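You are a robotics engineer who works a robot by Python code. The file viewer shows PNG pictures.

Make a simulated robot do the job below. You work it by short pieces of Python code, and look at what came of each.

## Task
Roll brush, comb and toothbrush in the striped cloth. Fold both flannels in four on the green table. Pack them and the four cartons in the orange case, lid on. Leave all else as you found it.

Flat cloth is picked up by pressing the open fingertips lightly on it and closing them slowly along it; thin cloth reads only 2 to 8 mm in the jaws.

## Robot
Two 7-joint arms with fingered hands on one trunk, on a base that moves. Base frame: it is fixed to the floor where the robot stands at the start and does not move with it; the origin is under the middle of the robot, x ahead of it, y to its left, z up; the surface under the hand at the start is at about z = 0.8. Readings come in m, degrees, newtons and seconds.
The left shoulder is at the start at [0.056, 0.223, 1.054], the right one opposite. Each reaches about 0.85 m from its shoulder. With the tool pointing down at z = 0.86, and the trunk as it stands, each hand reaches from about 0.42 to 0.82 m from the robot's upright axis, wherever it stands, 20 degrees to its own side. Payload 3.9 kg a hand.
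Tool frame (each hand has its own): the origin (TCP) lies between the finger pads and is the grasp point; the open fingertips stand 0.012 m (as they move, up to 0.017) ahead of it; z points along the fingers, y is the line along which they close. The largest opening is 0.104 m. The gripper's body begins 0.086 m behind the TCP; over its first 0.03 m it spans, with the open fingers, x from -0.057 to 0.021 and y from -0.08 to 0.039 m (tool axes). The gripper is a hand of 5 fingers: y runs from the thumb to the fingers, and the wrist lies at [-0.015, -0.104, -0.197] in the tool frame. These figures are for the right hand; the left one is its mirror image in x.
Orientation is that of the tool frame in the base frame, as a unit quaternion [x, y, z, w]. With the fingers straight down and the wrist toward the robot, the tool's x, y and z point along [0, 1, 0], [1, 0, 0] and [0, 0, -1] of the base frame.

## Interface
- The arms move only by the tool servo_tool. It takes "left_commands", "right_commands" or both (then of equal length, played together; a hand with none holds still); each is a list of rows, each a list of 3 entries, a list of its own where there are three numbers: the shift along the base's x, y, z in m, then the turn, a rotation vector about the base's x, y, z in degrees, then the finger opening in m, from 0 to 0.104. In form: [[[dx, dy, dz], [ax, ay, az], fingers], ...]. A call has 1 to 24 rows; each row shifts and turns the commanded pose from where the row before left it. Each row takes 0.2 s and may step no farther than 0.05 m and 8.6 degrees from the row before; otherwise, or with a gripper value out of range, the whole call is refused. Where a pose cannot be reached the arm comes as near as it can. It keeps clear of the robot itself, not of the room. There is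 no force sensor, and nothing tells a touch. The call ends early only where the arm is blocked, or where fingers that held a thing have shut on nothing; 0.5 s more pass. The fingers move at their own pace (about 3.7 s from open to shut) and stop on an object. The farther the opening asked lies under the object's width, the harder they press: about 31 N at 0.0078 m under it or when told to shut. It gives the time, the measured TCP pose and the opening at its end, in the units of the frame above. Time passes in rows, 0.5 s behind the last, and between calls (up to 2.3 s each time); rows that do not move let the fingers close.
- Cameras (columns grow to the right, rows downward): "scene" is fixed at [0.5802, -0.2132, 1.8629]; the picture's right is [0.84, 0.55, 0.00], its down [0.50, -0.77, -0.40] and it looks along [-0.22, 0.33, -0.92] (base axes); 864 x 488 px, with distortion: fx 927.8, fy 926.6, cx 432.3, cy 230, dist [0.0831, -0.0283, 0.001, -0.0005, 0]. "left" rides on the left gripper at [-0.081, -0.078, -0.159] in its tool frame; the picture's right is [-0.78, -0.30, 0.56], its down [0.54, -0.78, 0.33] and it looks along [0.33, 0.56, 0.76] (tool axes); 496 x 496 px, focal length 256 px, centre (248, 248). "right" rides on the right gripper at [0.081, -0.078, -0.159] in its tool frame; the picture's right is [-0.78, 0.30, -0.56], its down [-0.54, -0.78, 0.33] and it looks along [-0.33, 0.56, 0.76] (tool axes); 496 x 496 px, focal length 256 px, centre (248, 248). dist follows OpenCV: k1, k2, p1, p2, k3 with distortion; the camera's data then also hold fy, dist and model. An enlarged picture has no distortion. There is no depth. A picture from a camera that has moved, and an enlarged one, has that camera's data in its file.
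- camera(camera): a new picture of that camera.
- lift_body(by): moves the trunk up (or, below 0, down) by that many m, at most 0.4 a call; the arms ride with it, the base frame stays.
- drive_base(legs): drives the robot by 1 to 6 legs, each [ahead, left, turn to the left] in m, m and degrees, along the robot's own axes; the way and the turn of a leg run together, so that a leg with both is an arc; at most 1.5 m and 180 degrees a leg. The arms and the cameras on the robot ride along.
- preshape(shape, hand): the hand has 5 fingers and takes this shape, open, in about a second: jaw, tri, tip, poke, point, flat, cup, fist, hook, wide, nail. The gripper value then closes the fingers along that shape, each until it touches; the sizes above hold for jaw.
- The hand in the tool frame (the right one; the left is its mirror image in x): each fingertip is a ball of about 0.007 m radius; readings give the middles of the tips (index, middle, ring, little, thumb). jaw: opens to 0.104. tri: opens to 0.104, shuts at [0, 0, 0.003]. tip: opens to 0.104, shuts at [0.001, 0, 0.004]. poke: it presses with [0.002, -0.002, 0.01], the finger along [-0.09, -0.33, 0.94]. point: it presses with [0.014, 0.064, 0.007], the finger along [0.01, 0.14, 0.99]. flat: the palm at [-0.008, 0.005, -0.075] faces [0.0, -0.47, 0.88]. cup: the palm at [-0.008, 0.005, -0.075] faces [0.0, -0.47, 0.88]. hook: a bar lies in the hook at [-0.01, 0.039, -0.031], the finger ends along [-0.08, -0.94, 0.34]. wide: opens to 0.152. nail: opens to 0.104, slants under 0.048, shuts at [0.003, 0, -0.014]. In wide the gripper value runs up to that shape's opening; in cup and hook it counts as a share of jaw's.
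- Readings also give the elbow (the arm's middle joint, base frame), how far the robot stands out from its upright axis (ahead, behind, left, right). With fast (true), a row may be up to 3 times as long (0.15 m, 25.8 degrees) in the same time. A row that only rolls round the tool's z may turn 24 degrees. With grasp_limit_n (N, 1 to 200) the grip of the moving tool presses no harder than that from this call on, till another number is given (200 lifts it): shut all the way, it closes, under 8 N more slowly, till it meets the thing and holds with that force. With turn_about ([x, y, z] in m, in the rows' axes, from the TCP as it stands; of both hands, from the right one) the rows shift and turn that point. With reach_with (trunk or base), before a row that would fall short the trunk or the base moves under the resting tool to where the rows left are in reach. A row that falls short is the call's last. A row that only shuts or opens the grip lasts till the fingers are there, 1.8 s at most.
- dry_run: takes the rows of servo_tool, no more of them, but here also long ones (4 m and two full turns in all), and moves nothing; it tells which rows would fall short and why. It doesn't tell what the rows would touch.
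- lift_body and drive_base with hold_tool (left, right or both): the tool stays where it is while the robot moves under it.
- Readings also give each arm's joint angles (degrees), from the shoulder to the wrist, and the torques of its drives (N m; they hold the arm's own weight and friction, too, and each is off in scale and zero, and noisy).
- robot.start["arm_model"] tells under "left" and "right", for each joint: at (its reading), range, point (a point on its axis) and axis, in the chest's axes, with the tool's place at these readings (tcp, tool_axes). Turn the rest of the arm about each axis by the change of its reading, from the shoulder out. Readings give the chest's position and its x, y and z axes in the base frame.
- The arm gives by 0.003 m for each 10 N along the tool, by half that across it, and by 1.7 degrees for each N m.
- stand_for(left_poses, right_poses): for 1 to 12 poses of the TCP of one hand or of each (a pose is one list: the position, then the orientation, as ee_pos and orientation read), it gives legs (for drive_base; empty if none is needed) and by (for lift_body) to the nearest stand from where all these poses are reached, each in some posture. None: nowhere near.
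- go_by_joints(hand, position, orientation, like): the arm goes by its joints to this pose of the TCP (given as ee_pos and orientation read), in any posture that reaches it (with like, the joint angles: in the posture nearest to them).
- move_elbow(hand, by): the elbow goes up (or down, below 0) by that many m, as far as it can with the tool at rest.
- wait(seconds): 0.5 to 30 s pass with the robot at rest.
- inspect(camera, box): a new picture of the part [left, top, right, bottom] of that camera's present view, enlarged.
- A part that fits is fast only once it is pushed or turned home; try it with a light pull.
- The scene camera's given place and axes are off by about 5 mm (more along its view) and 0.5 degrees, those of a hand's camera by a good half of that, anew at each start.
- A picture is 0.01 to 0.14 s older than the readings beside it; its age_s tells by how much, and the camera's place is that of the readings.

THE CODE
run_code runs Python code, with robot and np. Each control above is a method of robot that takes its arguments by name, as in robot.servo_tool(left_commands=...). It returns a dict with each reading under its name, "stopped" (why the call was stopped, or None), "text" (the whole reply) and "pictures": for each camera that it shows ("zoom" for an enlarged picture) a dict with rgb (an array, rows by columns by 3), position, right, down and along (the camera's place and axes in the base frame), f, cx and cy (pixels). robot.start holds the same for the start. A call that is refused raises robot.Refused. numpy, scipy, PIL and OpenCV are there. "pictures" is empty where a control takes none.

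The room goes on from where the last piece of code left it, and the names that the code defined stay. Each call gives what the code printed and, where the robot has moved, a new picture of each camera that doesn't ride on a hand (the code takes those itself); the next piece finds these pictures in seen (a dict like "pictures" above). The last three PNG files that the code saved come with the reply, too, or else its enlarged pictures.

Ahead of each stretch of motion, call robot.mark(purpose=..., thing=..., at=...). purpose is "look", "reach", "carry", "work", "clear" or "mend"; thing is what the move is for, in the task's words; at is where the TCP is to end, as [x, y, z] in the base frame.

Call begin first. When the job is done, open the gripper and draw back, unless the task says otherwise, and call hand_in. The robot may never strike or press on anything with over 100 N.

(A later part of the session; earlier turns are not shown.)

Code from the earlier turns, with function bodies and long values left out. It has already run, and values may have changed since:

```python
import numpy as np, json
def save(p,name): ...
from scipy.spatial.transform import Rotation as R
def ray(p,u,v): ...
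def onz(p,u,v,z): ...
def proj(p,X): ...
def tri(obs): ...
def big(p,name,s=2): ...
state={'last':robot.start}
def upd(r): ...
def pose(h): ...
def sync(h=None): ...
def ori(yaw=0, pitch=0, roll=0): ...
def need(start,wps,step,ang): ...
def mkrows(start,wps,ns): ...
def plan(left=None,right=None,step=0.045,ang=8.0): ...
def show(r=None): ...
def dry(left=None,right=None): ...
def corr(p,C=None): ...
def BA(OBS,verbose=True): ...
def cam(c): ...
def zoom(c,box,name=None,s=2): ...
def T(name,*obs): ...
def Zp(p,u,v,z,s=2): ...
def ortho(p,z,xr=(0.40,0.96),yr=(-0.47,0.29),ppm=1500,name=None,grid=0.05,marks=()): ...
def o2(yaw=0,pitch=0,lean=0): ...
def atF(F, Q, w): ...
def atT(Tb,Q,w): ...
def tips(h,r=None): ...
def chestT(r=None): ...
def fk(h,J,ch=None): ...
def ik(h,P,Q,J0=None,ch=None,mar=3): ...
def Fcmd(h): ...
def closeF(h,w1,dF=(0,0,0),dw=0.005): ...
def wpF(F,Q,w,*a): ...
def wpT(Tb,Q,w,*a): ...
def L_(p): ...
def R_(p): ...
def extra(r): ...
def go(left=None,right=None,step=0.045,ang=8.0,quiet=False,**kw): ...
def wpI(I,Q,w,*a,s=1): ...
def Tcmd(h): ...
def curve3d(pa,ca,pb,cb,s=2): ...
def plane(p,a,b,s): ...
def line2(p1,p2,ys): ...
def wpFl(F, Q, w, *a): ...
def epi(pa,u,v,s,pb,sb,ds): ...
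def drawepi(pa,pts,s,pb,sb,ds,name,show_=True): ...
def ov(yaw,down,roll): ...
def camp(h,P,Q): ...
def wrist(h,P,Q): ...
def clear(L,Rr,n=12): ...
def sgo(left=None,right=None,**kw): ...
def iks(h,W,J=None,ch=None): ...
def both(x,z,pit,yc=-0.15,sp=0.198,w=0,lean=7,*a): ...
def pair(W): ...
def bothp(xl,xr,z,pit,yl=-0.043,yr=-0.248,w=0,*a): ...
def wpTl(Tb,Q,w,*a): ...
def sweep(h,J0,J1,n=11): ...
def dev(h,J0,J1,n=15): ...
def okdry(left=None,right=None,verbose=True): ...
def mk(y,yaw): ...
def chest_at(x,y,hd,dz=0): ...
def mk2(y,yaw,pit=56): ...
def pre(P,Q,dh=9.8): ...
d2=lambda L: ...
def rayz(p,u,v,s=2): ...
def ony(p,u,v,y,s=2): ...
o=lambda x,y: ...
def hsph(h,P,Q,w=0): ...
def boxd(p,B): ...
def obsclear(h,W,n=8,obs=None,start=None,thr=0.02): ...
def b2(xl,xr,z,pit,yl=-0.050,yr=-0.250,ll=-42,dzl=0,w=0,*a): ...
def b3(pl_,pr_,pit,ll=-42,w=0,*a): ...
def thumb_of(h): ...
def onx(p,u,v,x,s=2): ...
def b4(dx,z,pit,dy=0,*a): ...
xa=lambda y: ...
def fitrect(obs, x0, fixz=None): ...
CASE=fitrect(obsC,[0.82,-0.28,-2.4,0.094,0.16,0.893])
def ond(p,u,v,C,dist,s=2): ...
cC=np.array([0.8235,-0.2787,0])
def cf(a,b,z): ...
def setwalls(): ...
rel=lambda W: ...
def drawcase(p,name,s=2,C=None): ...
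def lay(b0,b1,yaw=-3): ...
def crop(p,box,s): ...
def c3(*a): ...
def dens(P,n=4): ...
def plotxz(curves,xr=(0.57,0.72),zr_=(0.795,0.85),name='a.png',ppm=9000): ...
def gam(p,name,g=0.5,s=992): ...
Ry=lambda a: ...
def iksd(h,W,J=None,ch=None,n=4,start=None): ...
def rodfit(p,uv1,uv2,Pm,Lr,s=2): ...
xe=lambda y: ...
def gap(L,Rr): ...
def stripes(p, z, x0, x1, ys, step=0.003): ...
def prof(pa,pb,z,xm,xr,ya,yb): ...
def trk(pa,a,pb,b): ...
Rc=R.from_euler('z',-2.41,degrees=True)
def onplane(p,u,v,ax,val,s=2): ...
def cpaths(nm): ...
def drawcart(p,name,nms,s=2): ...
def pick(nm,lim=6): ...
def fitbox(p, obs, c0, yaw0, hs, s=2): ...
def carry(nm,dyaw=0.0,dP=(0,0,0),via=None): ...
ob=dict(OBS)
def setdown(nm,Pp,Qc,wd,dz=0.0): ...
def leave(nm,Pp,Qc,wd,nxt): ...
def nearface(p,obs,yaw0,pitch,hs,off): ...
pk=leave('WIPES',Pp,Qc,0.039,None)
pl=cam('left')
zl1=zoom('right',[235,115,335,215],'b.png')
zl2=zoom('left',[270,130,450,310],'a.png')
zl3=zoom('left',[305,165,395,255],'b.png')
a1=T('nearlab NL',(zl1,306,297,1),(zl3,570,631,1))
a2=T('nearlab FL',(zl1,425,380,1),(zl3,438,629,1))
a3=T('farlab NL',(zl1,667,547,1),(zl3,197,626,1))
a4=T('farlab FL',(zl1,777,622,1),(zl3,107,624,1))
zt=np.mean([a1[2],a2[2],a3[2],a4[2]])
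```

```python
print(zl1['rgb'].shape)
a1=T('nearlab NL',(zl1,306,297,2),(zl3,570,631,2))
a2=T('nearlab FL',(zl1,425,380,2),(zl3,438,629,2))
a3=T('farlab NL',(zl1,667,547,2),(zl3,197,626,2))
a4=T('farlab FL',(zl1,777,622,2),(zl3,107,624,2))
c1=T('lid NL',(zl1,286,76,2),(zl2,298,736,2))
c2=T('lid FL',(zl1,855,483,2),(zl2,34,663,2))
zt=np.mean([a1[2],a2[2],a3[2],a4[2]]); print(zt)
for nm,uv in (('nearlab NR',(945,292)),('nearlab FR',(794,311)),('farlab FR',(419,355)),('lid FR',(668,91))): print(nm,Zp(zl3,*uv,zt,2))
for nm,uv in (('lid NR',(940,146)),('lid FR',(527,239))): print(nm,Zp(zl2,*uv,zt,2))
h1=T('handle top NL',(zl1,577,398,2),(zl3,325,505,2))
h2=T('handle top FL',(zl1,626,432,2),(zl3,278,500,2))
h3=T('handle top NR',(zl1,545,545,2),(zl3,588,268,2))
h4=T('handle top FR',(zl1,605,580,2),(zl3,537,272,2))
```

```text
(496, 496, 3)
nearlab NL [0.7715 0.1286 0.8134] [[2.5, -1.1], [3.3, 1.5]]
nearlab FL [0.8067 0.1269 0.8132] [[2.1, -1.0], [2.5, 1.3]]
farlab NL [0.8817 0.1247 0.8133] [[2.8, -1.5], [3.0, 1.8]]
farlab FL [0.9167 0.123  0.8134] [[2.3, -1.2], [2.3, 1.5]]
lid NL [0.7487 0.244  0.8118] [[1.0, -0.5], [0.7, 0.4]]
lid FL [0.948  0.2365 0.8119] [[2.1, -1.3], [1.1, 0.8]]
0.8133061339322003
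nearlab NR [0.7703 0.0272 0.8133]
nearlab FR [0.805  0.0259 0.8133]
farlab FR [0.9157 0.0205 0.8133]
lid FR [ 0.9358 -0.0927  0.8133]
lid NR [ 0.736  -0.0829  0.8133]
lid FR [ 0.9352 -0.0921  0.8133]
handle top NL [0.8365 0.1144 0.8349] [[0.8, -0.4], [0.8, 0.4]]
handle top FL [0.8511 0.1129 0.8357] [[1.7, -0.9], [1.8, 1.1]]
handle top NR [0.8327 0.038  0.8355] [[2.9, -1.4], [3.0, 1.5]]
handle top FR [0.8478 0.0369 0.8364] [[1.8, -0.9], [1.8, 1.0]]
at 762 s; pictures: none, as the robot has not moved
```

```python
print(CASE,cC)
zc1=zoom('left',[350,30,496,176],'tmp.png'); drawcase(zc1,'a.png')
drawcase(pk,'b.png')
LC=np.array([0.8421,0.0763]); LY=-2.2
J0=np.array(state['last']['right_joints']) if 'right_joints' in state['last'] else None
print([k for k in state['last'].keys()])
```

```text
[ 0.8235 -0.2787 -2.4121  0.0989  0.1637  0.8915] [ 0.8235 -0.2787  0.    ]
['stopped', 'text', 't', 'left_ee_pos', 'left_orientation', 'left_width', 'left_shape', 'left_fingertips', 'left_joint angles', 'left_joint torques', 'left_elbow', 'right_ee_pos', 'right_orientation', 'right_width', 'right_shape', 'right_fingertips', 'right_joint angles', 'right_joint torques', 'right_elbow', "right joints allow a turn about the tool's z of", 'trunk travel left (down, up)', 'robot x, y, heading', 'stands out', 'chest position', 'chest axes', 'pictures']
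at 762 s; pictures: tmp.png, a.png, b.png
```

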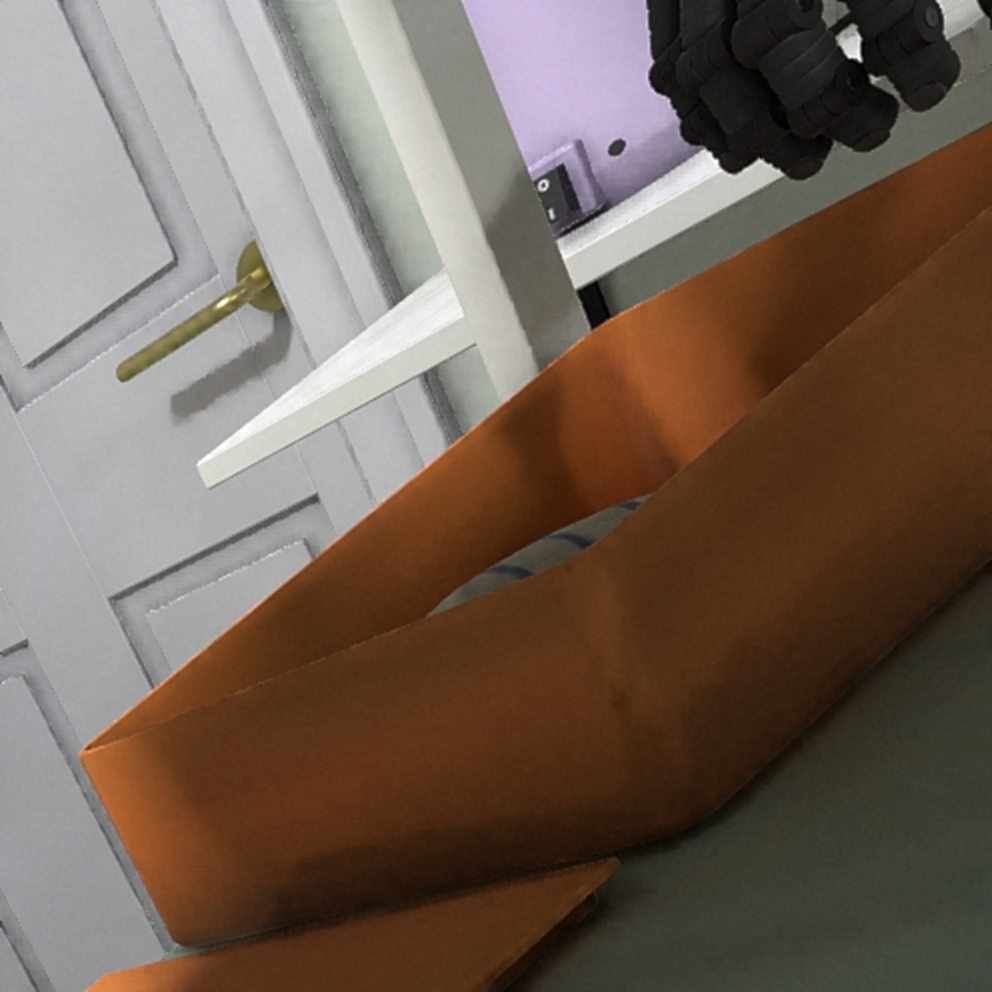

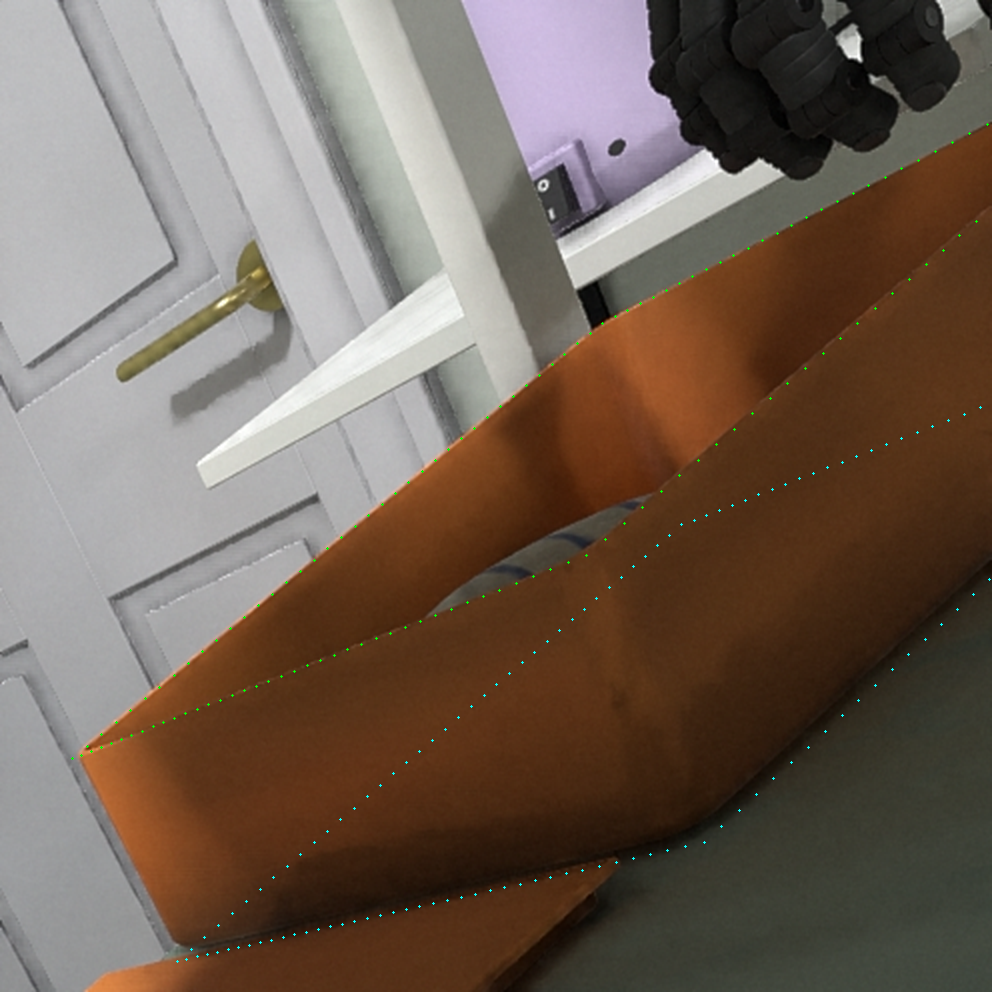

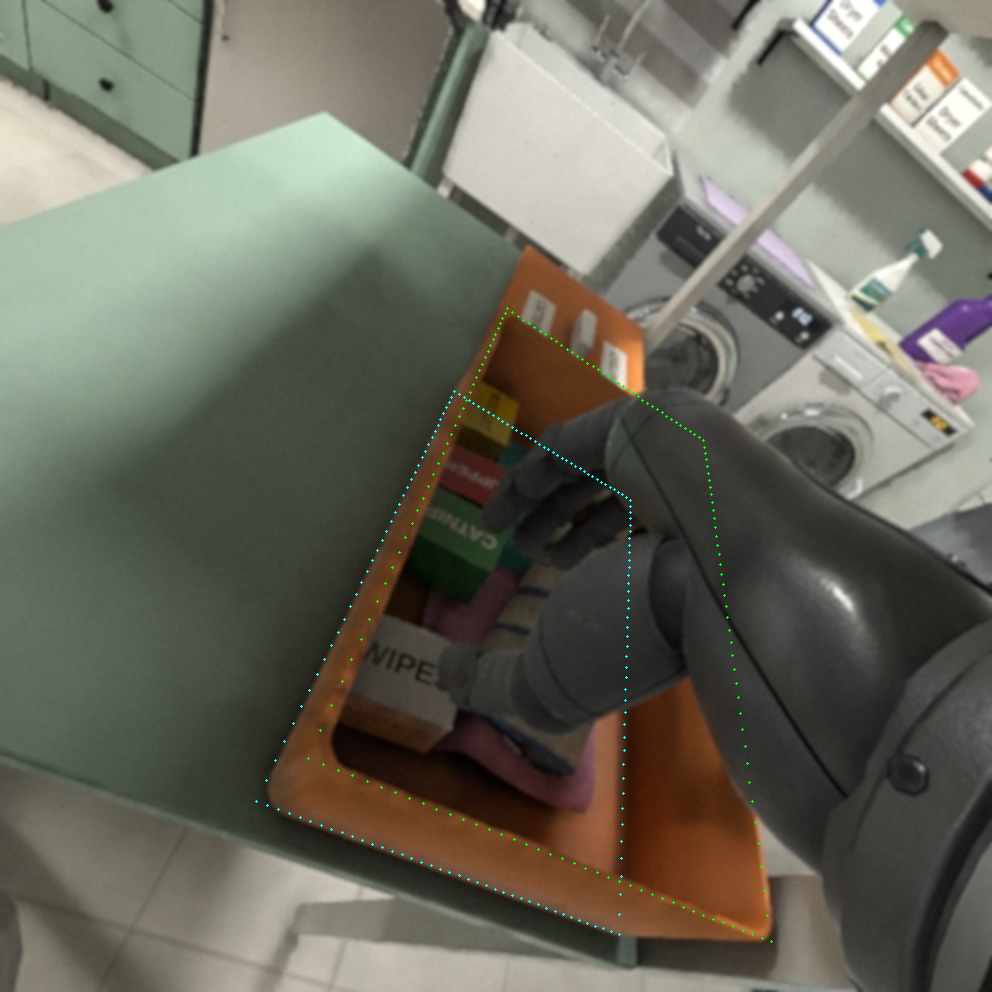

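```python
print(state['last']['right_shape'],np.round(state['last']['right_fingertips'],4))
PL=8
QL=o2(LY,PL,0); QC=o2(-2.4,PL,0)
GL=np.array([LC[0],LC[1]+0.001,0.830]); PC=np.array([0.8228,-0.2777,0.830+0.0812])
ob['WIPES_in']=(cf(-0.065,-0.099,0.826),(0.0275,0.0195,0.0213),-2.4)
ob['lid']=((LC[0],LC[1],0.8064),(0.099,0.164,0.007),LY)
ob['handle']=((LC[0],LC[1],0.825),(0.009,0.04,0.012),LY)
WA=[(np.array([0.765,-0.30,0.932]),o2(65,12,3),0.043),(np.array([0.795,-0.16,0.932]),o2(25,12,1),0.043),(np.array([0.825,-0.02,0.915]),o2(3,10,0),0.043),(GL+[-0.002,-0.012,0.05],QL,0.043),(GL+[0,0,0.028],QL,0.043),(GL,QL,0.043)]
WB=[(GL+[-0.002,0,0.02],QL,0),(GL+[-0.01,-0.005,0.104],QL,0),(np.array([0.826,-0.1,0.936]),QC,0),(PC+[0,0,0.022],QC,0),(PC,QC,0)]
iksd('right',WA+WB); obsclear('right',WA+WB,obs=ob,thr=0.03); print(okdry(right=WA+WB))
```

```text
jaw [[ 0.0056  0.0293  0.004 ]
 [-0.0113  0.0289  0.0045]
 [-0.0277  0.0281 -0.0002]
 [-0.0416  0.0308 -0.0123]
 [-0.0006 -0.0311  0.0035]]
right [ 0.765 -0.3    0.932] [ 71.  50. -63.  71. 115. -65. -56.] 0.0 0.0 elb [ 0.43 -0.51  1.09] wr [ 0.73 -0.44  1.1 ]
right [ 0.795 -0.16   0.932] [ 71.  39. -69.  95.  50. -54.  33.] 0.0 0.0 elb [ 0.47 -0.46  1.07] wr [ 0.67 -0.24  1.1 ]
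right [ 0.825 -0.02   0.915] [ 73.   9. -73.  76.  27. -74.  62.] 0.0 0.0 elb [ 0.53 -0.3   1.06] wr [ 0.69 -0.04  1.09]
right [0.84  0.065 0.88 ] [ 74. -11. -75.  49.  24. -69.  66.] 0.0 0.0 elb [ 0.53 -0.19  1.06] wr [0.71 0.06 1.06]
right [0.842 0.077 0.858] [ 73. -14. -76.  42.  23. -65.  66.] 0.0 0.0 elb [ 0.52 -0.17  1.06] wr [0.71 0.07 1.04]
right [0.842 0.077 0.83 ] [ 71. -16. -77.  38.  21. -61.  67.] 0.0 0.0 elb [ 0.51 -0.16  1.05] wr [0.71 0.07 1.01]
right [0.84  0.077 0.85 ] [ 72. -14. -76.  42.  22. -65.  67.] 0.0 0.0 elb [ 0.52 -0.17  1.06] wr [0.71 0.07 1.03]
right [0.832 0.072 0.934] [ 78. -10. -73.  53.  26. -76.  65.] 0.0 0.0 elb [ 0.53 -0.19  1.09] wr [0.7  0.06 1.11]
right [ 0.826 -0.1    0.936] [ 74.  19. -69.  83.  31. -79.  61.] 0.0 0.0 elb [ 0.52 -0.35  1.06] wr [ 0.69 -0.11  1.12]
right [ 0.823 -0.278  0.933] [ 70.  43. -64.  91.  41. -68.  49.] 0.0 0.0 elb [ 0.46 -0.47  1.07] wr [ 0.69 -0.29  1.11]
right [ 0.823 -0.278  0.911] [ 68.  43. -65.  90.  39. -65.  50.] 0.0 0.0 elb [ 0.45 -0.47  1.06] wr [ 0.69 -0.29  1.09]
right {'table': (0.0164, 't_t', np.float64(6.0)), 'shelf': (0.0285, 'wrist', np.float64(9.0)), 'nearwall': (0.0285, 't_t', np.float64(0.14)), 'leftwall': (0.0182, 't_t', np.float64(2.43)), 'lid': (0.0025, 't_t', np.float64(6.0)), 'handle': (-0.001, 't_i', np.float64(6.71))}
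True
at 762 s; pictures: scene
```

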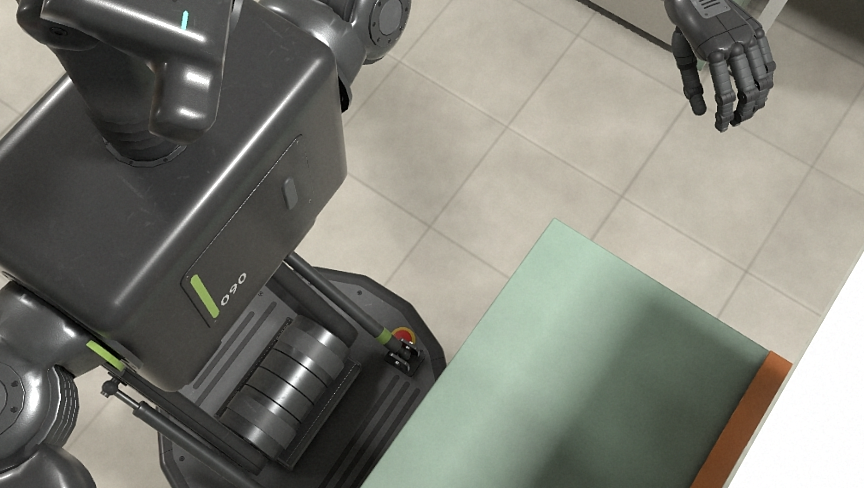

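```python
HV=PC+[0,0,0.022]
WA1=[(np.array([0.772,-0.35,0.931]),o2(60,11,3),0.043),(np.array([0.80,-0.32,0.933]),o2(28,9.5,1.5),0.043),(HV,QC,0.043)]
WA2=[(np.array([0.832,-0.1,0.93]),QL,0.043),(np.array([0.839,0.03,0.90]),QL,0.043),(GL+[0,-0.003,0.04],QL,0.043)]
iksd('right',WA1+WA2,n=6); obsclear('right',WA1+WA2,obs=ob,thr=0.04); print(okdry(right=WA1+WA2))
```

```text
right [ 0.772 -0.35   0.931] [ 71.  53. -63.  66. 115. -66. -57.] 0.0 0.0 elb [ 0.42 -0.52  1.09] wr [ 0.72 -0.48  1.1 ]
right [ 0.8   -0.32   0.933] [ 74.  56. -72.  86.  81. -45.  -0.] 0.0 0.0 elb [ 0.41 -0.53  1.1 ] wr [ 0.69 -0.4   1.11]
right [ 0.823 -0.278  0.933] [ 76.  45. -73.  91.  44. -64.  53.] 0.0 0.0 elb [ 0.46 -0.48  1.09] wr [ 0.69 -0.29  1.11]
right [ 0.832 -0.1    0.93 ] [ 78.  20. -77.  81.  35. -74.  65.] 0.0 0.0 elb [ 0.53 -0.36  1.09] wr [ 0.7  -0.11  1.11]
right [0.839 0.03  0.9  ] [ 78.  -3. -80.  59.  30. -72.  68.] 0.0 0.0 elb [ 0.54 -0.23  1.08] wr [0.71 0.02 1.08]
right [0.842 0.074 0.87 ] [ 76. -13. -81.  44.  29. -66.  69.] 0.0 0.0 elb [ 0.53 -0.18  1.07] wr [0.71 0.06 1.05]
right {'shelf': (0.0312, 'wrist', np.float64(3.0)), 'nearwall': (0.0291, 't_t', np.float64(0.14)), 'leftwall': (0.0257, 't_t', np.float64(3.86)), 'rightwall': (0.0391, 't_t', np.float64(0.14)), 'handle': (0.0256, 't_t', np.float64(6.0))}
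True
at 762 s; pictures: scene
```

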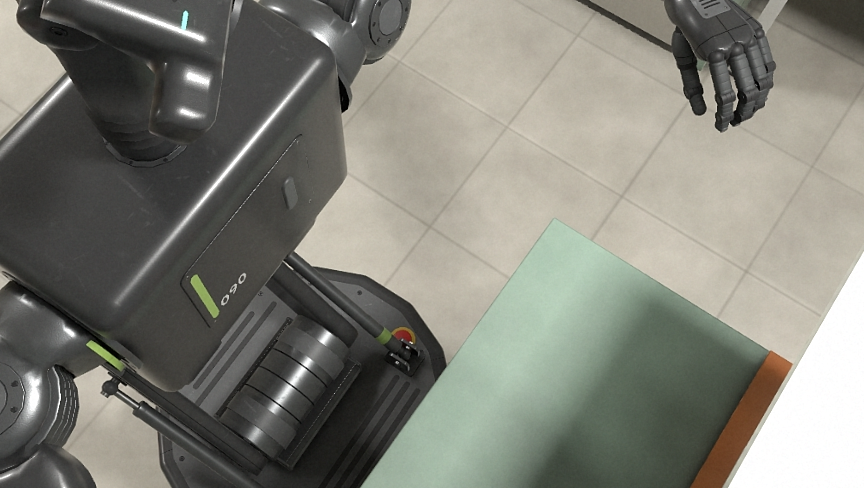

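```python
robot.mark(purpose='reach',thing='lid of the orange case',at=GL.round(3).tolist())
go(right=WA1)
ph0=cam('right'); gam(ph0,'a.png',0.75); drawcase(ph0,'b.png')
```

```text
left [0.5555 0.4005 0.949 ] err mm [ 0.5  0.5 -1. ] deg [-0.2 -0.2  0.1] w 0.0344 J [17.4, 113.8, -65.4, 108.5, 50.3, 48.1, 34.0] elb [0.206, 0.489, 1.275]
right [ 0.8251 -0.277   0.9314] err mm [ 2.3  0.7 -1.8] deg [-0.1  0.1  0.2] w 0.0426 J [80.8, 45.3, -81.0, 90.3, 45.9, -61.2, 55.6] elb [0.462, -0.484, 1.113]
t 765.4 base [0.1986, -0.0418, -0.5] chest [0.1851, -0.0394, 1.1625]
at 765 s; pictures: scene, a.png, b.png
```

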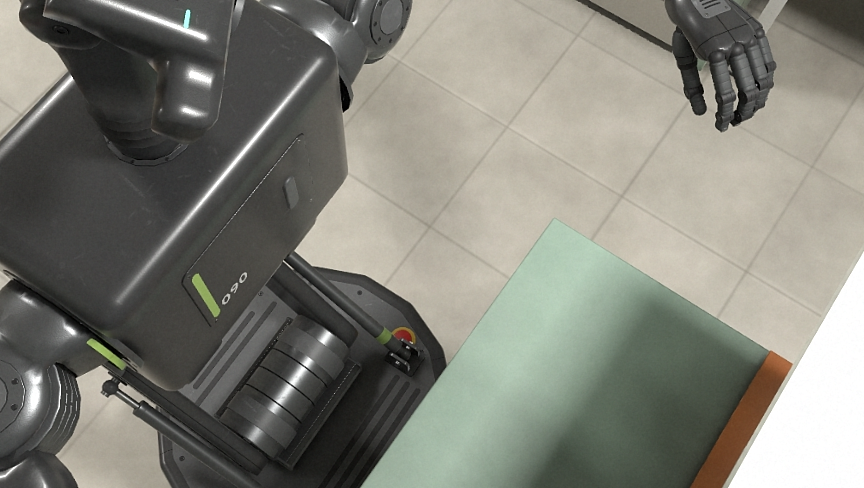

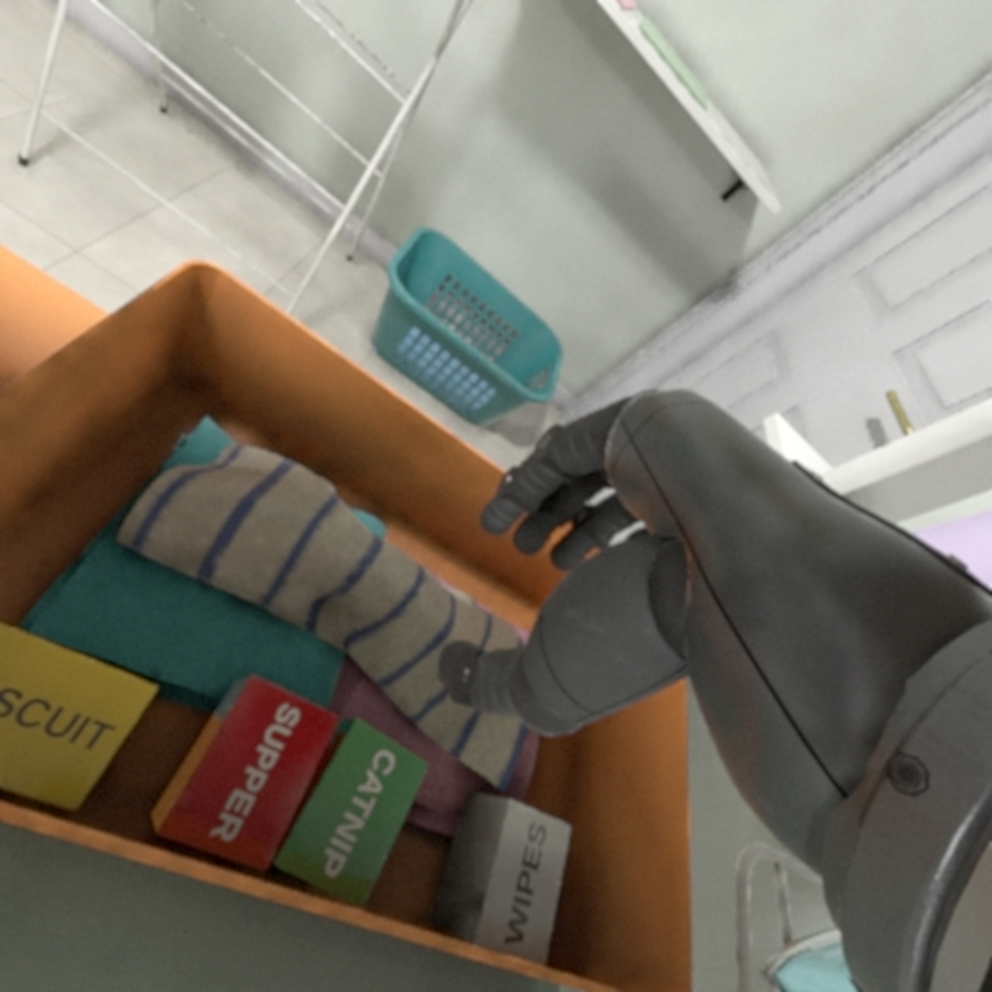

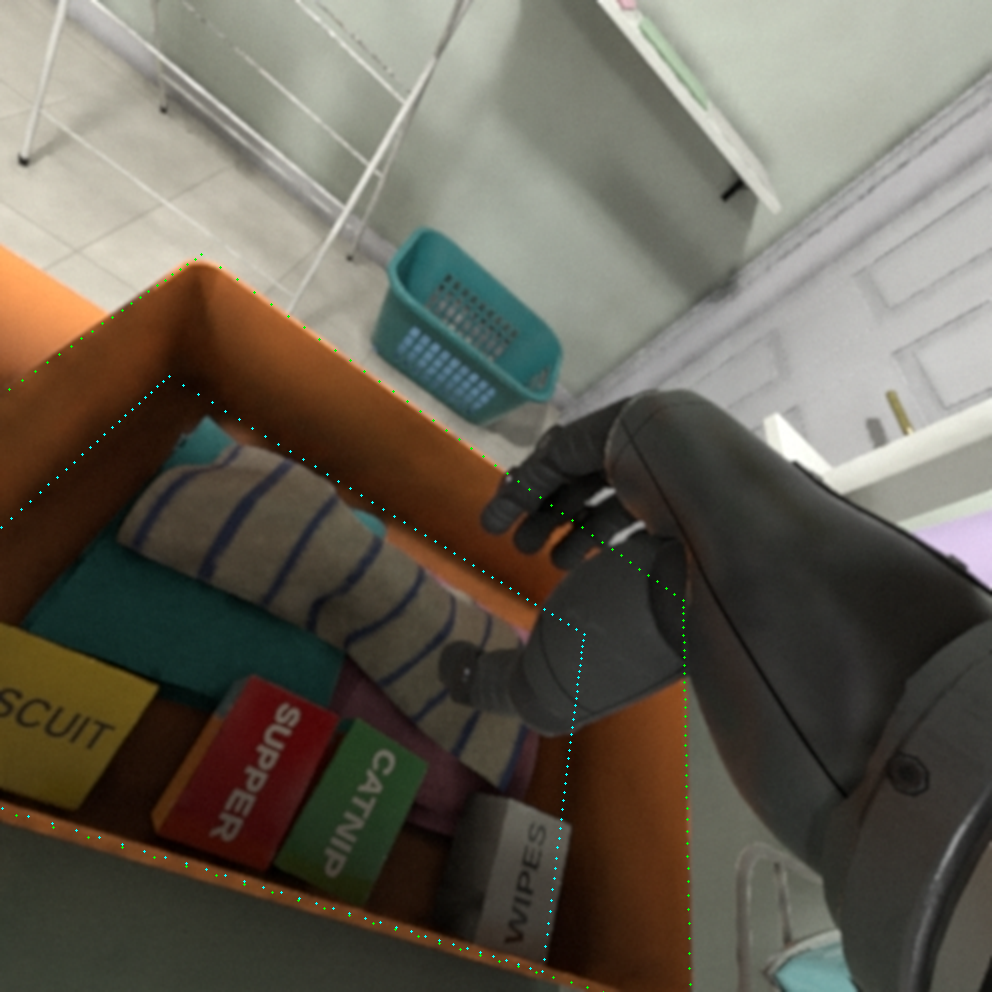

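```python
zA=zoom('right',[0,110,130,240],'a.png')
zB=zoom('right',[0,366,130,496],'b.png')
zC=zoom('right',[230,356,370,496],'c.png')
zD=zoom('right',[150,140,280,270],'tmp.png')
big(zA,'a.png'); big(zB,'b.png'); big(zC,'c.png')
```

```text
at 765 s; pictures: a.png, b.png, c.png
```

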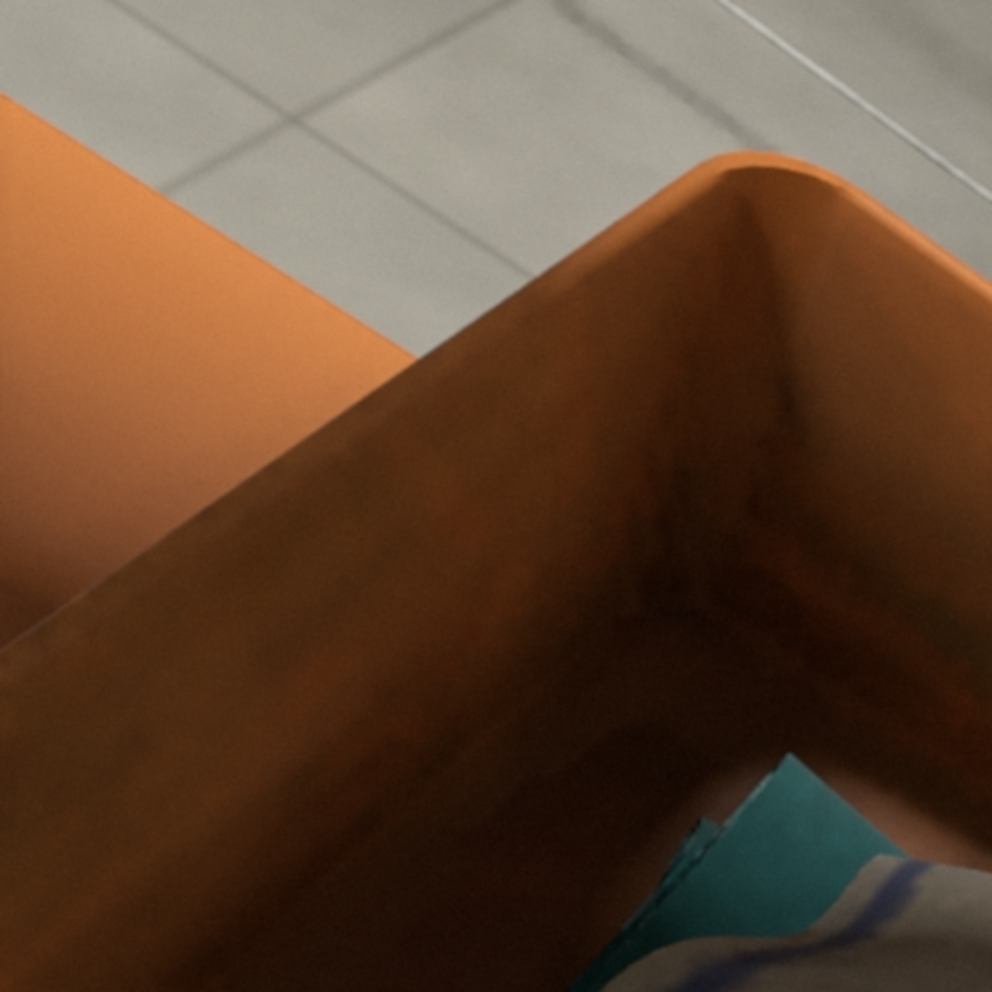

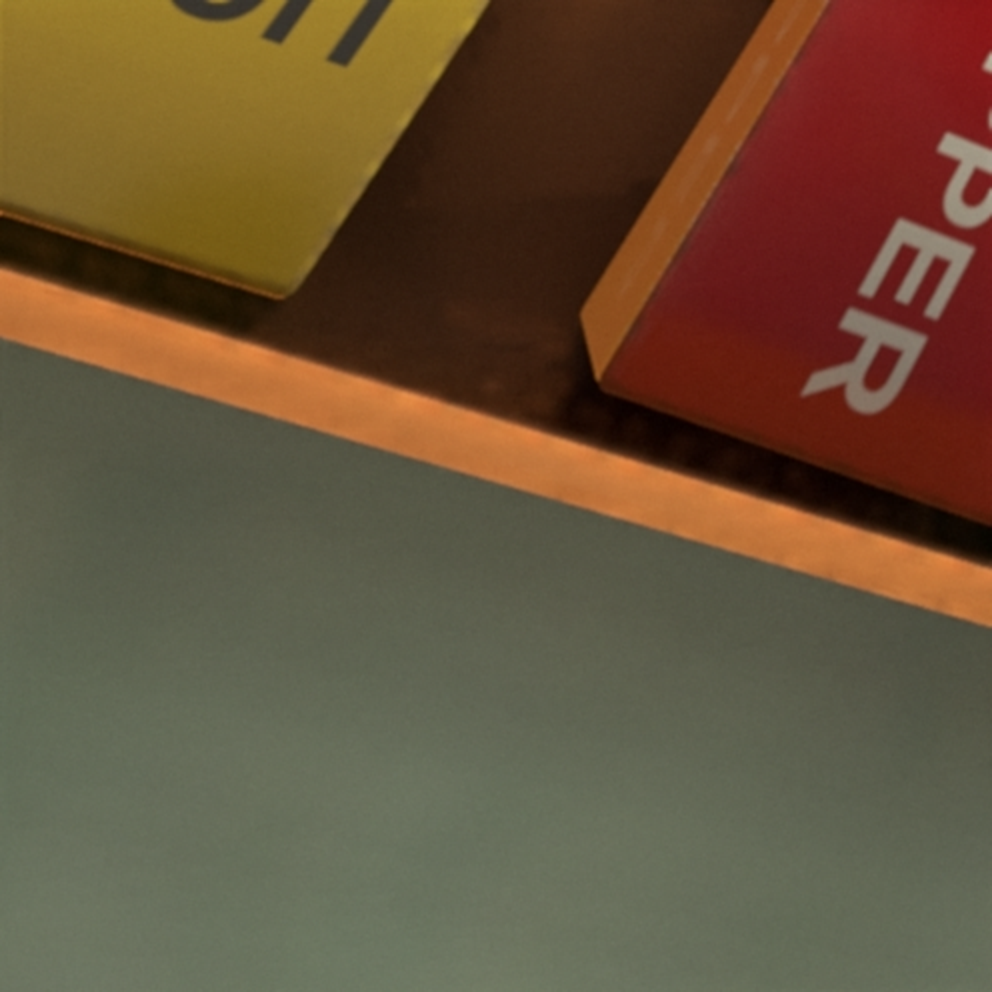

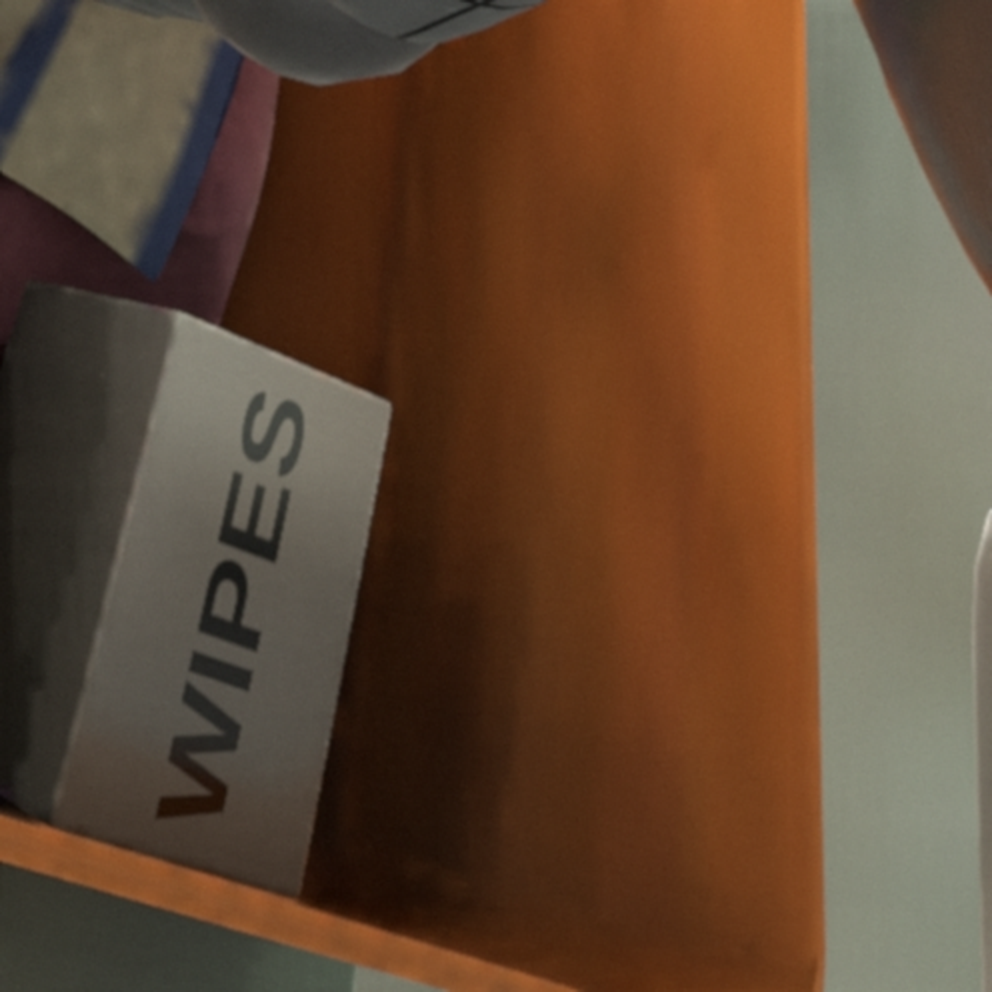

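```python
from scipy.ndimage import map_coordinates, gaussian_filter
print(zA['along'],ph0['along'],zA['cx'],zA['cy'],zA['f'])
def edge(p,a,b,n=9,half=10,ch=None,sgn=0):
    # sub-pixel edge near the line a-b (x2 px)
    im=p['rgb'].astype(float); a=np.array(a,float);b=np.array(b,float); t=(b-a)/np.linalg.norm(b-a); nn=np.array([-t[1],t[0]]); out=[]
    for f in np.linspace(0,1,n):
        c=a+(b-a)*f; ss=np.arange(-half,half+.01,0.5); pr=[]
        for s_ in ss:
            X=(c+nn*s_+np.outer(np.linspace(-8,8,9),t))/2-0.5
            pr.append([map_coordinates(im[...,k],[X[:,1],X[:,0]],order=1,mode='nearest').mean() for k in range(3)])
        pr=np.array(pr); g=np.linalg.norm(np.gradient(pr,axis=0),axis=1) if ch is None else np.abs(np.gradient(pr@np.array(ch,float)))
        k=g.argmax(); w=np.clip(g-0.5*g[k],0,None)*(np.abs(ss-ss[k])<5); out.append(c+nn*(w@ss/w.sum()))
    return np.array(out)
eL=edge(zA,(200,512),(680,176)); eF=edge(zD,(20,110),(700,620),half=60) if False else None
big(zD,'a.png')
eN1=edge(zB,(20,343),(970,621)); eN1i=edge(zB,(330,365),(970,562)); eN2=edge(zC,(15,864),(420,984)); eN2i=edge(zC,(15,815),(290,894)); eR=edge(zC,(805,30),(825,930))
eF1=edge(zA,(850,183),(980,277),n=4)
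for nm,p,e in (('L',zA,eL),('F',zA,eF1),('N1',zB,eN1),('N1i',zB,eN1i),('N2',zC,eN2),('N2i',zC,eN2i),('R',zC,eR)):
    X=np.array([Rc.inv().apply(Zp(p,u,v,0.8915)-cC) for u,v in e]); print(nm,np.round(X[:,0],4),np.round(X[:,1],4))
```

```text
[ 0.6426 -0.3606 -0.676 ] [ 0.6426 -0.3606 -0.676 ] 946.2 526.5 975.1
L [0.0163 0.0233 0.0306 0.0383 0.0464 0.0551 0.0642 0.0739 0.0843] [0.165  0.165  0.165  0.165  0.165  0.165  0.165  0.1651 0.1651]
F [0.0994 0.0997 0.0997 0.0997] [0.1544 0.149  0.1435 0.1379]
N1 [-0.1005 -0.1005 -0.1005 -0.1005 -0.1005 -0.1005 -0.1004 -0.1004 -0.1004] [0.0893 0.0824 0.0752 0.0678 0.06   0.052  0.0436 0.0348 0.0257]
N1i [-0.0973 -0.0973 -0.0973 -0.0973 -0.0973 -0.0973 -0.0973 -0.0972 -0.0972] [0.073  0.0679 0.0626 0.0571 0.0515 0.0457 0.0398 0.0337 0.0275]
N2 [-0.1003 -0.1003 -0.1003 -0.1003 -0.1003 -0.1002 -0.1002 -0.1001 -0.1001] [-0.0483 -0.0543 -0.0604 -0.0667 -0.0732 -0.0798 -0.0865 -0.0935 -0.1006]
N2i [-0.0971 -0.097  -0.097  -0.097  -0.0969 -0.0969 -0.0969 -0.0969 -0.0968] [-0.0472 -0.0513 -0.0554 -0.0596 -0.0639 -0.0683 -0.0727 -0.0772 -0.0818]
R [ 0.0214  0.0045 -0.0112 -0.0257 -0.0393 -0.0519 -0.0637 -0.0748 -0.0852] [-0.1654 -0.1654 -0.1653 -0.1653 -0.1654 -0.1655 -0.1655 -0.1655 -0.1656]
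at 765 s; pictures: a.png
```

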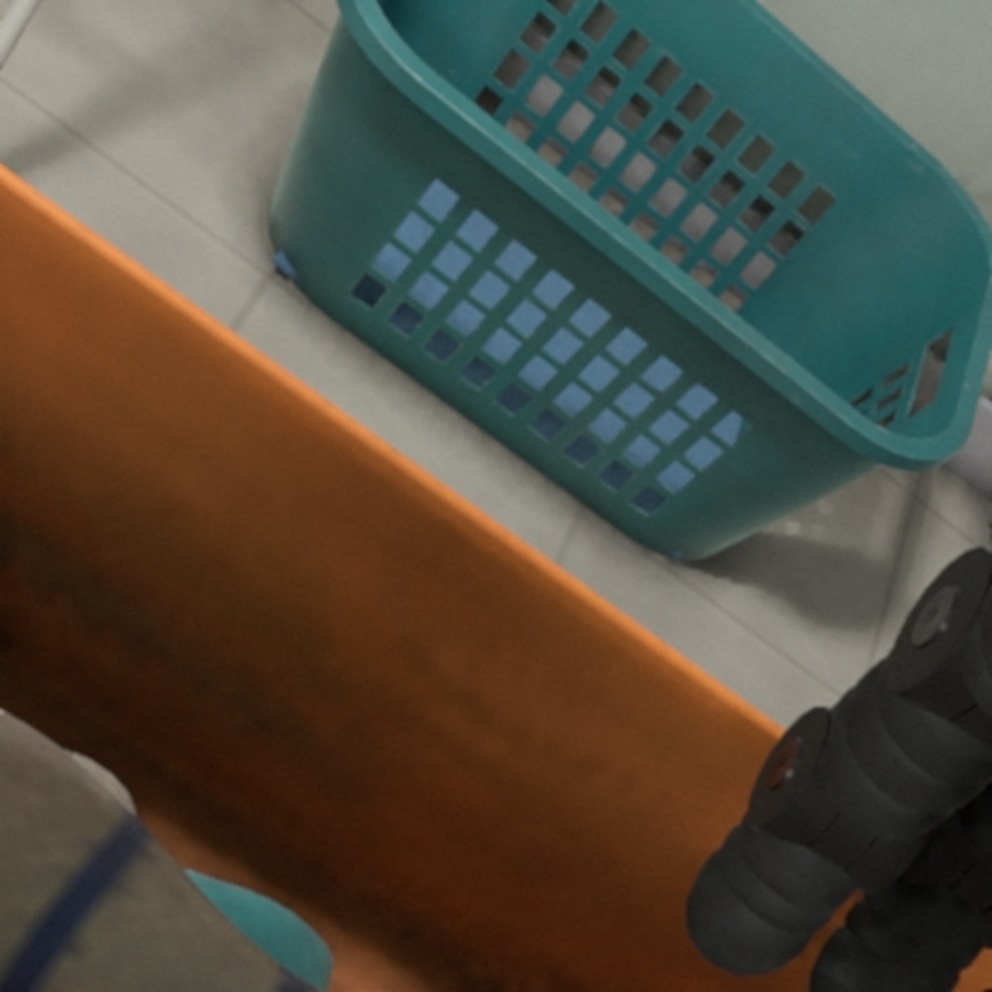

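```python
eF=edge(zD,(20,177),(760,717))
X=np.array([Rc.inv().apply(Zp(zD,u,v,0.8915)-cC) for u,v in eF]); print(np.round(X[:,:2].T,4))
CASEobs=[(zA,2,'left',eL),(zA,2,'far',eF1[1:]),(zD,2,'far',eF),(zB,2,'near',eN1),(zC,2,'near',eN2),(zC,2,'right',eR)]
CASE2=fitrect(CASEobs,CASE,fixz=0.8915)
pose_h0=pose('right')
OFF=np.array([-0.0022,-0.0004,0.0018])
WA2=[(np.array([0.832,-0.1,0.93]),QL,0.04),(np.array([0.838,0.03,0.90]),QL,0.04),(GL+OFF+[0,-0.002,0.036],QL,0.04)]
go(right=WA2)
pg0=cam('right'); gam(pg0,'a.png',0.8)
zl5=zoom('left',[290,130,410,250],'b.png')
```

```text
[[ 0.0998  0.0998  0.0998  0.0998  0.0997  0.0998  0.0998  0.0998  0.0998]
 [ 0.1134  0.1003  0.0866  0.0725  0.0578  0.0425  0.0266  0.0101 -0.0071]]
[ 0.8233 -0.2789 -2.3135  0.1001  0.1651  0.8915] rms px 0.35
left [0.5557 0.4    0.9493] err mm [ 0.7  0.  -0.7] deg [-0.1 -0.1  0.2] w 0.0344 J [17.4, 113.7, -65.4, 108.9, 50.5, 47.6, 33.7] elb [0.205, 0.489, 1.276]
right [0.8423 0.0749 0.8659] err mm [ 2.4 -0.  -1.9] deg [-0.1  0.1  0.1] w 0.0407 J [77.6, -11.9, -85.7, 44.9, 32.3, -64.5, 70.6] elb [0.529, -0.178, 1.081]
t 767.9 base [0.1985, -0.0418, -0.4] chest [0.1849, -0.0378, 1.1638]
at 768 s; pictures: scene, a.png, b.png
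```

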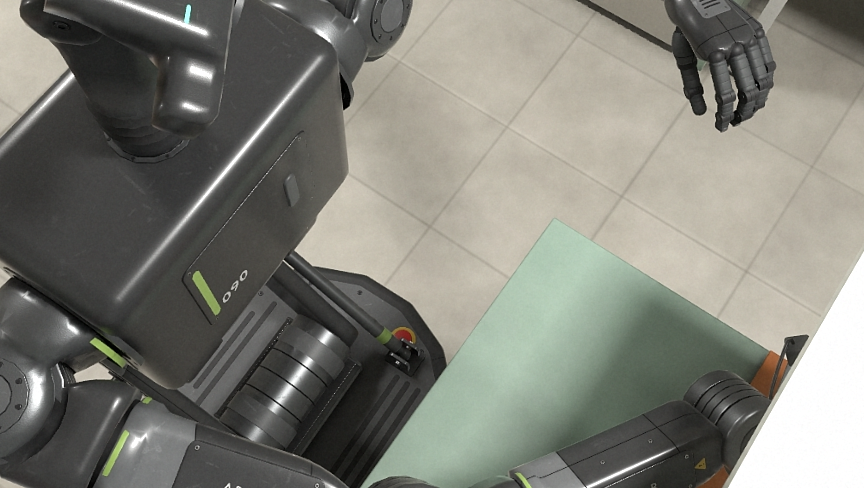

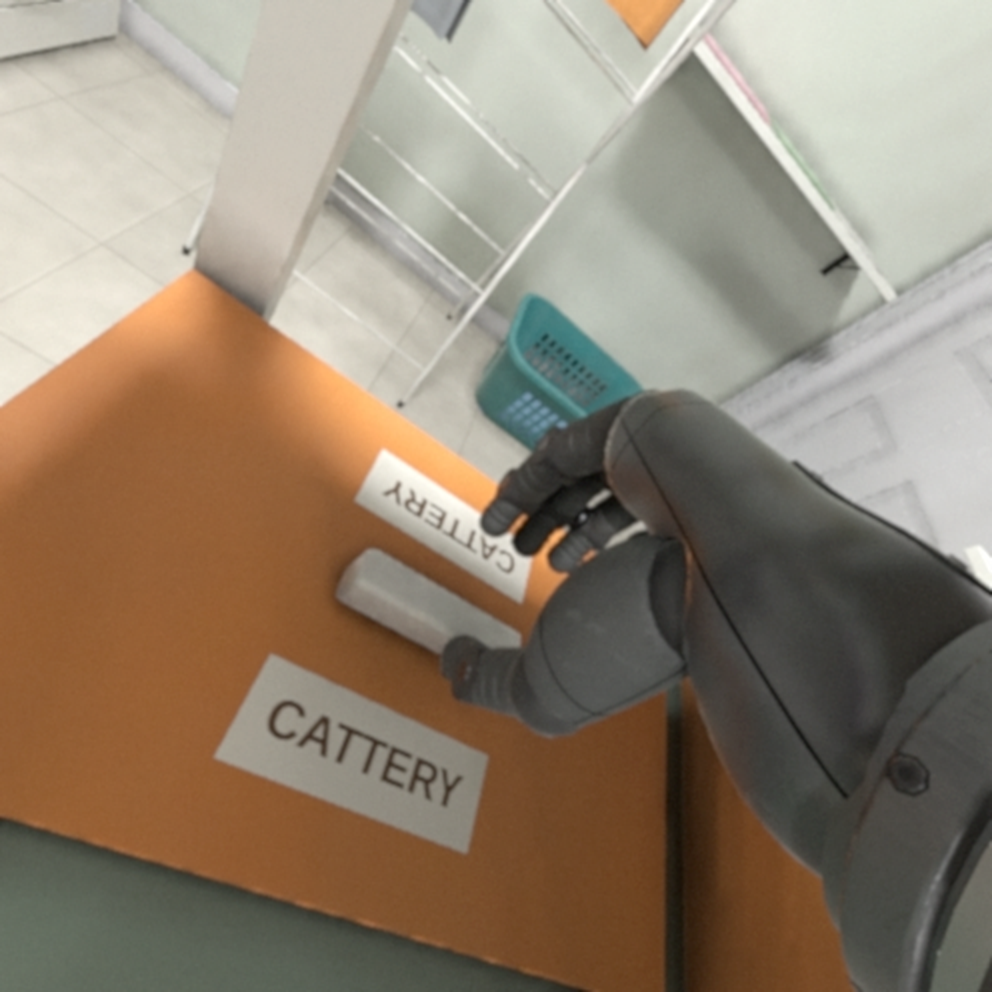

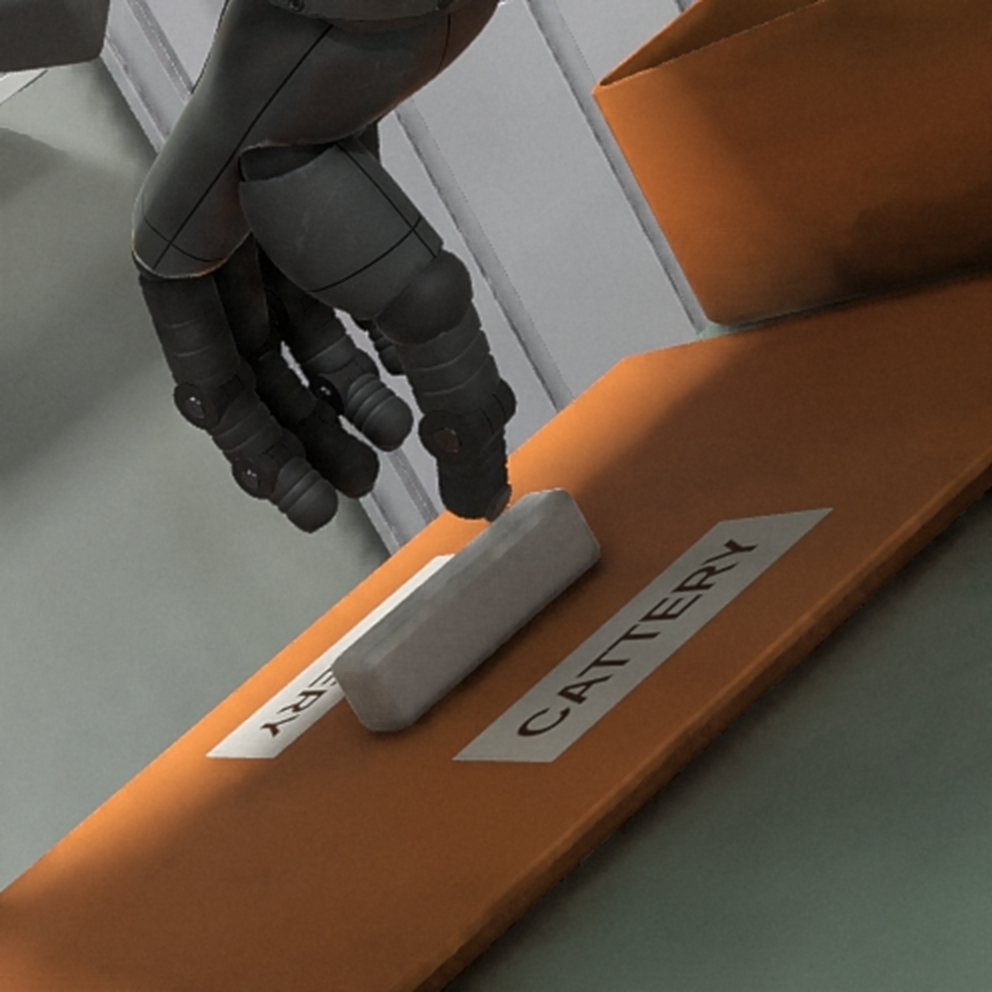

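```python
BX={'A':[0,110,130,240],'B':[0,366,130,496],'C':[230,356,370,496],'D':[150,190,280,320],'E':[100,310,250,460]}
zg={k:zoom('right',b,'tmp.png') for k,b in BX.items()}
import os; os.remove('tmp.png')
def rectedges(Z,x,sides,half=14,n=7,ch=None):
    cx,cy,yaw,a,b,z=x; Rq=R.from_euler('z',yaw,degrees=True); obs=[]
    for k,side in sides:
        p=Z[k[0]] ; q=corr(p)
        t=np.linspace(-1,1,400)
        L={'near':np.c_[-a+0*t,b*t],'far':np.c_[a+0*t,b*t],'left':np.c_[a*t,b+0*t],'right':np.c_[a*t,-b+0*t]}[side]
        lo,hi=k[1]; u=L[:,1] if side in('near','far') else L[:,0]
        X=np.array([cx,cy,z])+Rq.apply(np.c_[L,0*t]); uv=proj(q,X)*2
        m=(uv.min(1)>25)&(uv.max(1)<967)&(u>lo)&(u<hi)
        uv=uv[m]; obs.append((p,2,side,edge(p,uv[0],uv[-1],n=n,half=half,ch=ch)))
    return obs
LID0=np.array([LC[0],LC[1],LY,0.1,0.165,0.8133])
SD=[(('A',(-0.1,0.085)),'left'),(('B',(-0.2,0.2)),'near'),(('C',(-0.15,0.2)),'near'),(('C',(-0.09,-0.02)),'right'),(('D',(0.0,0.11)),'far')]
lo_=rectedges(zg,LID0,SD)
LID1=fitrect(lo_,LID0,fixz=0.8133)
Rl=R.from_euler('z',LID1[2],degrees=True)
for p,s,side,e in lo_:
    X=np.array([Rl.inv().apply(Zp(p,u,v,0.8133)-[LID1[0],LID1[1],0]) for u,v in e]); print(side,np.round(X[:,0],4),np.round(X[:,1],4))
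big(zg['D'],'a.png'); big(zg['E'],'b.png'); big(zg['B'],'c.png')
```

```text
[ 0.8411  0.075  -2.4009  0.0998  0.1652  0.8133] rms px 1.99
left [0.     0.0112 0.0232 0.0364 0.0509 0.0669 0.0846] [0.1652 0.1652 0.1652 0.1652 0.1652 0.1652 0.1653]
near [-0.1    -0.1    -0.0994 -0.1    -0.1    -0.1    -0.0996] [0.0211 0.0338 0.0459 0.0571 0.0679 0.0782 0.0881]
near [-0.0998 -0.0998 -0.0998 -0.0999 -0.0999 -0.0999 -0.0999] [-0.1173 -0.107  -0.0971 -0.0875 -0.0782 -0.0692 -0.0605]
right [-0.0883 -0.0783 -0.0678 -0.0566 -0.0446 -0.032  -0.0184] [-0.1653 -0.1654 -0.1652 -0.1652 -0.1652 -0.165  -0.165 ]
far [0.0999 0.0999 0.0999 0.0999 0.0999 0.0998 0.0998] [0.0023 0.0153 0.0279 0.0402 0.0521 0.0636 0.0749]
at 768 s; pictures: a.png, b.png, c.png
```

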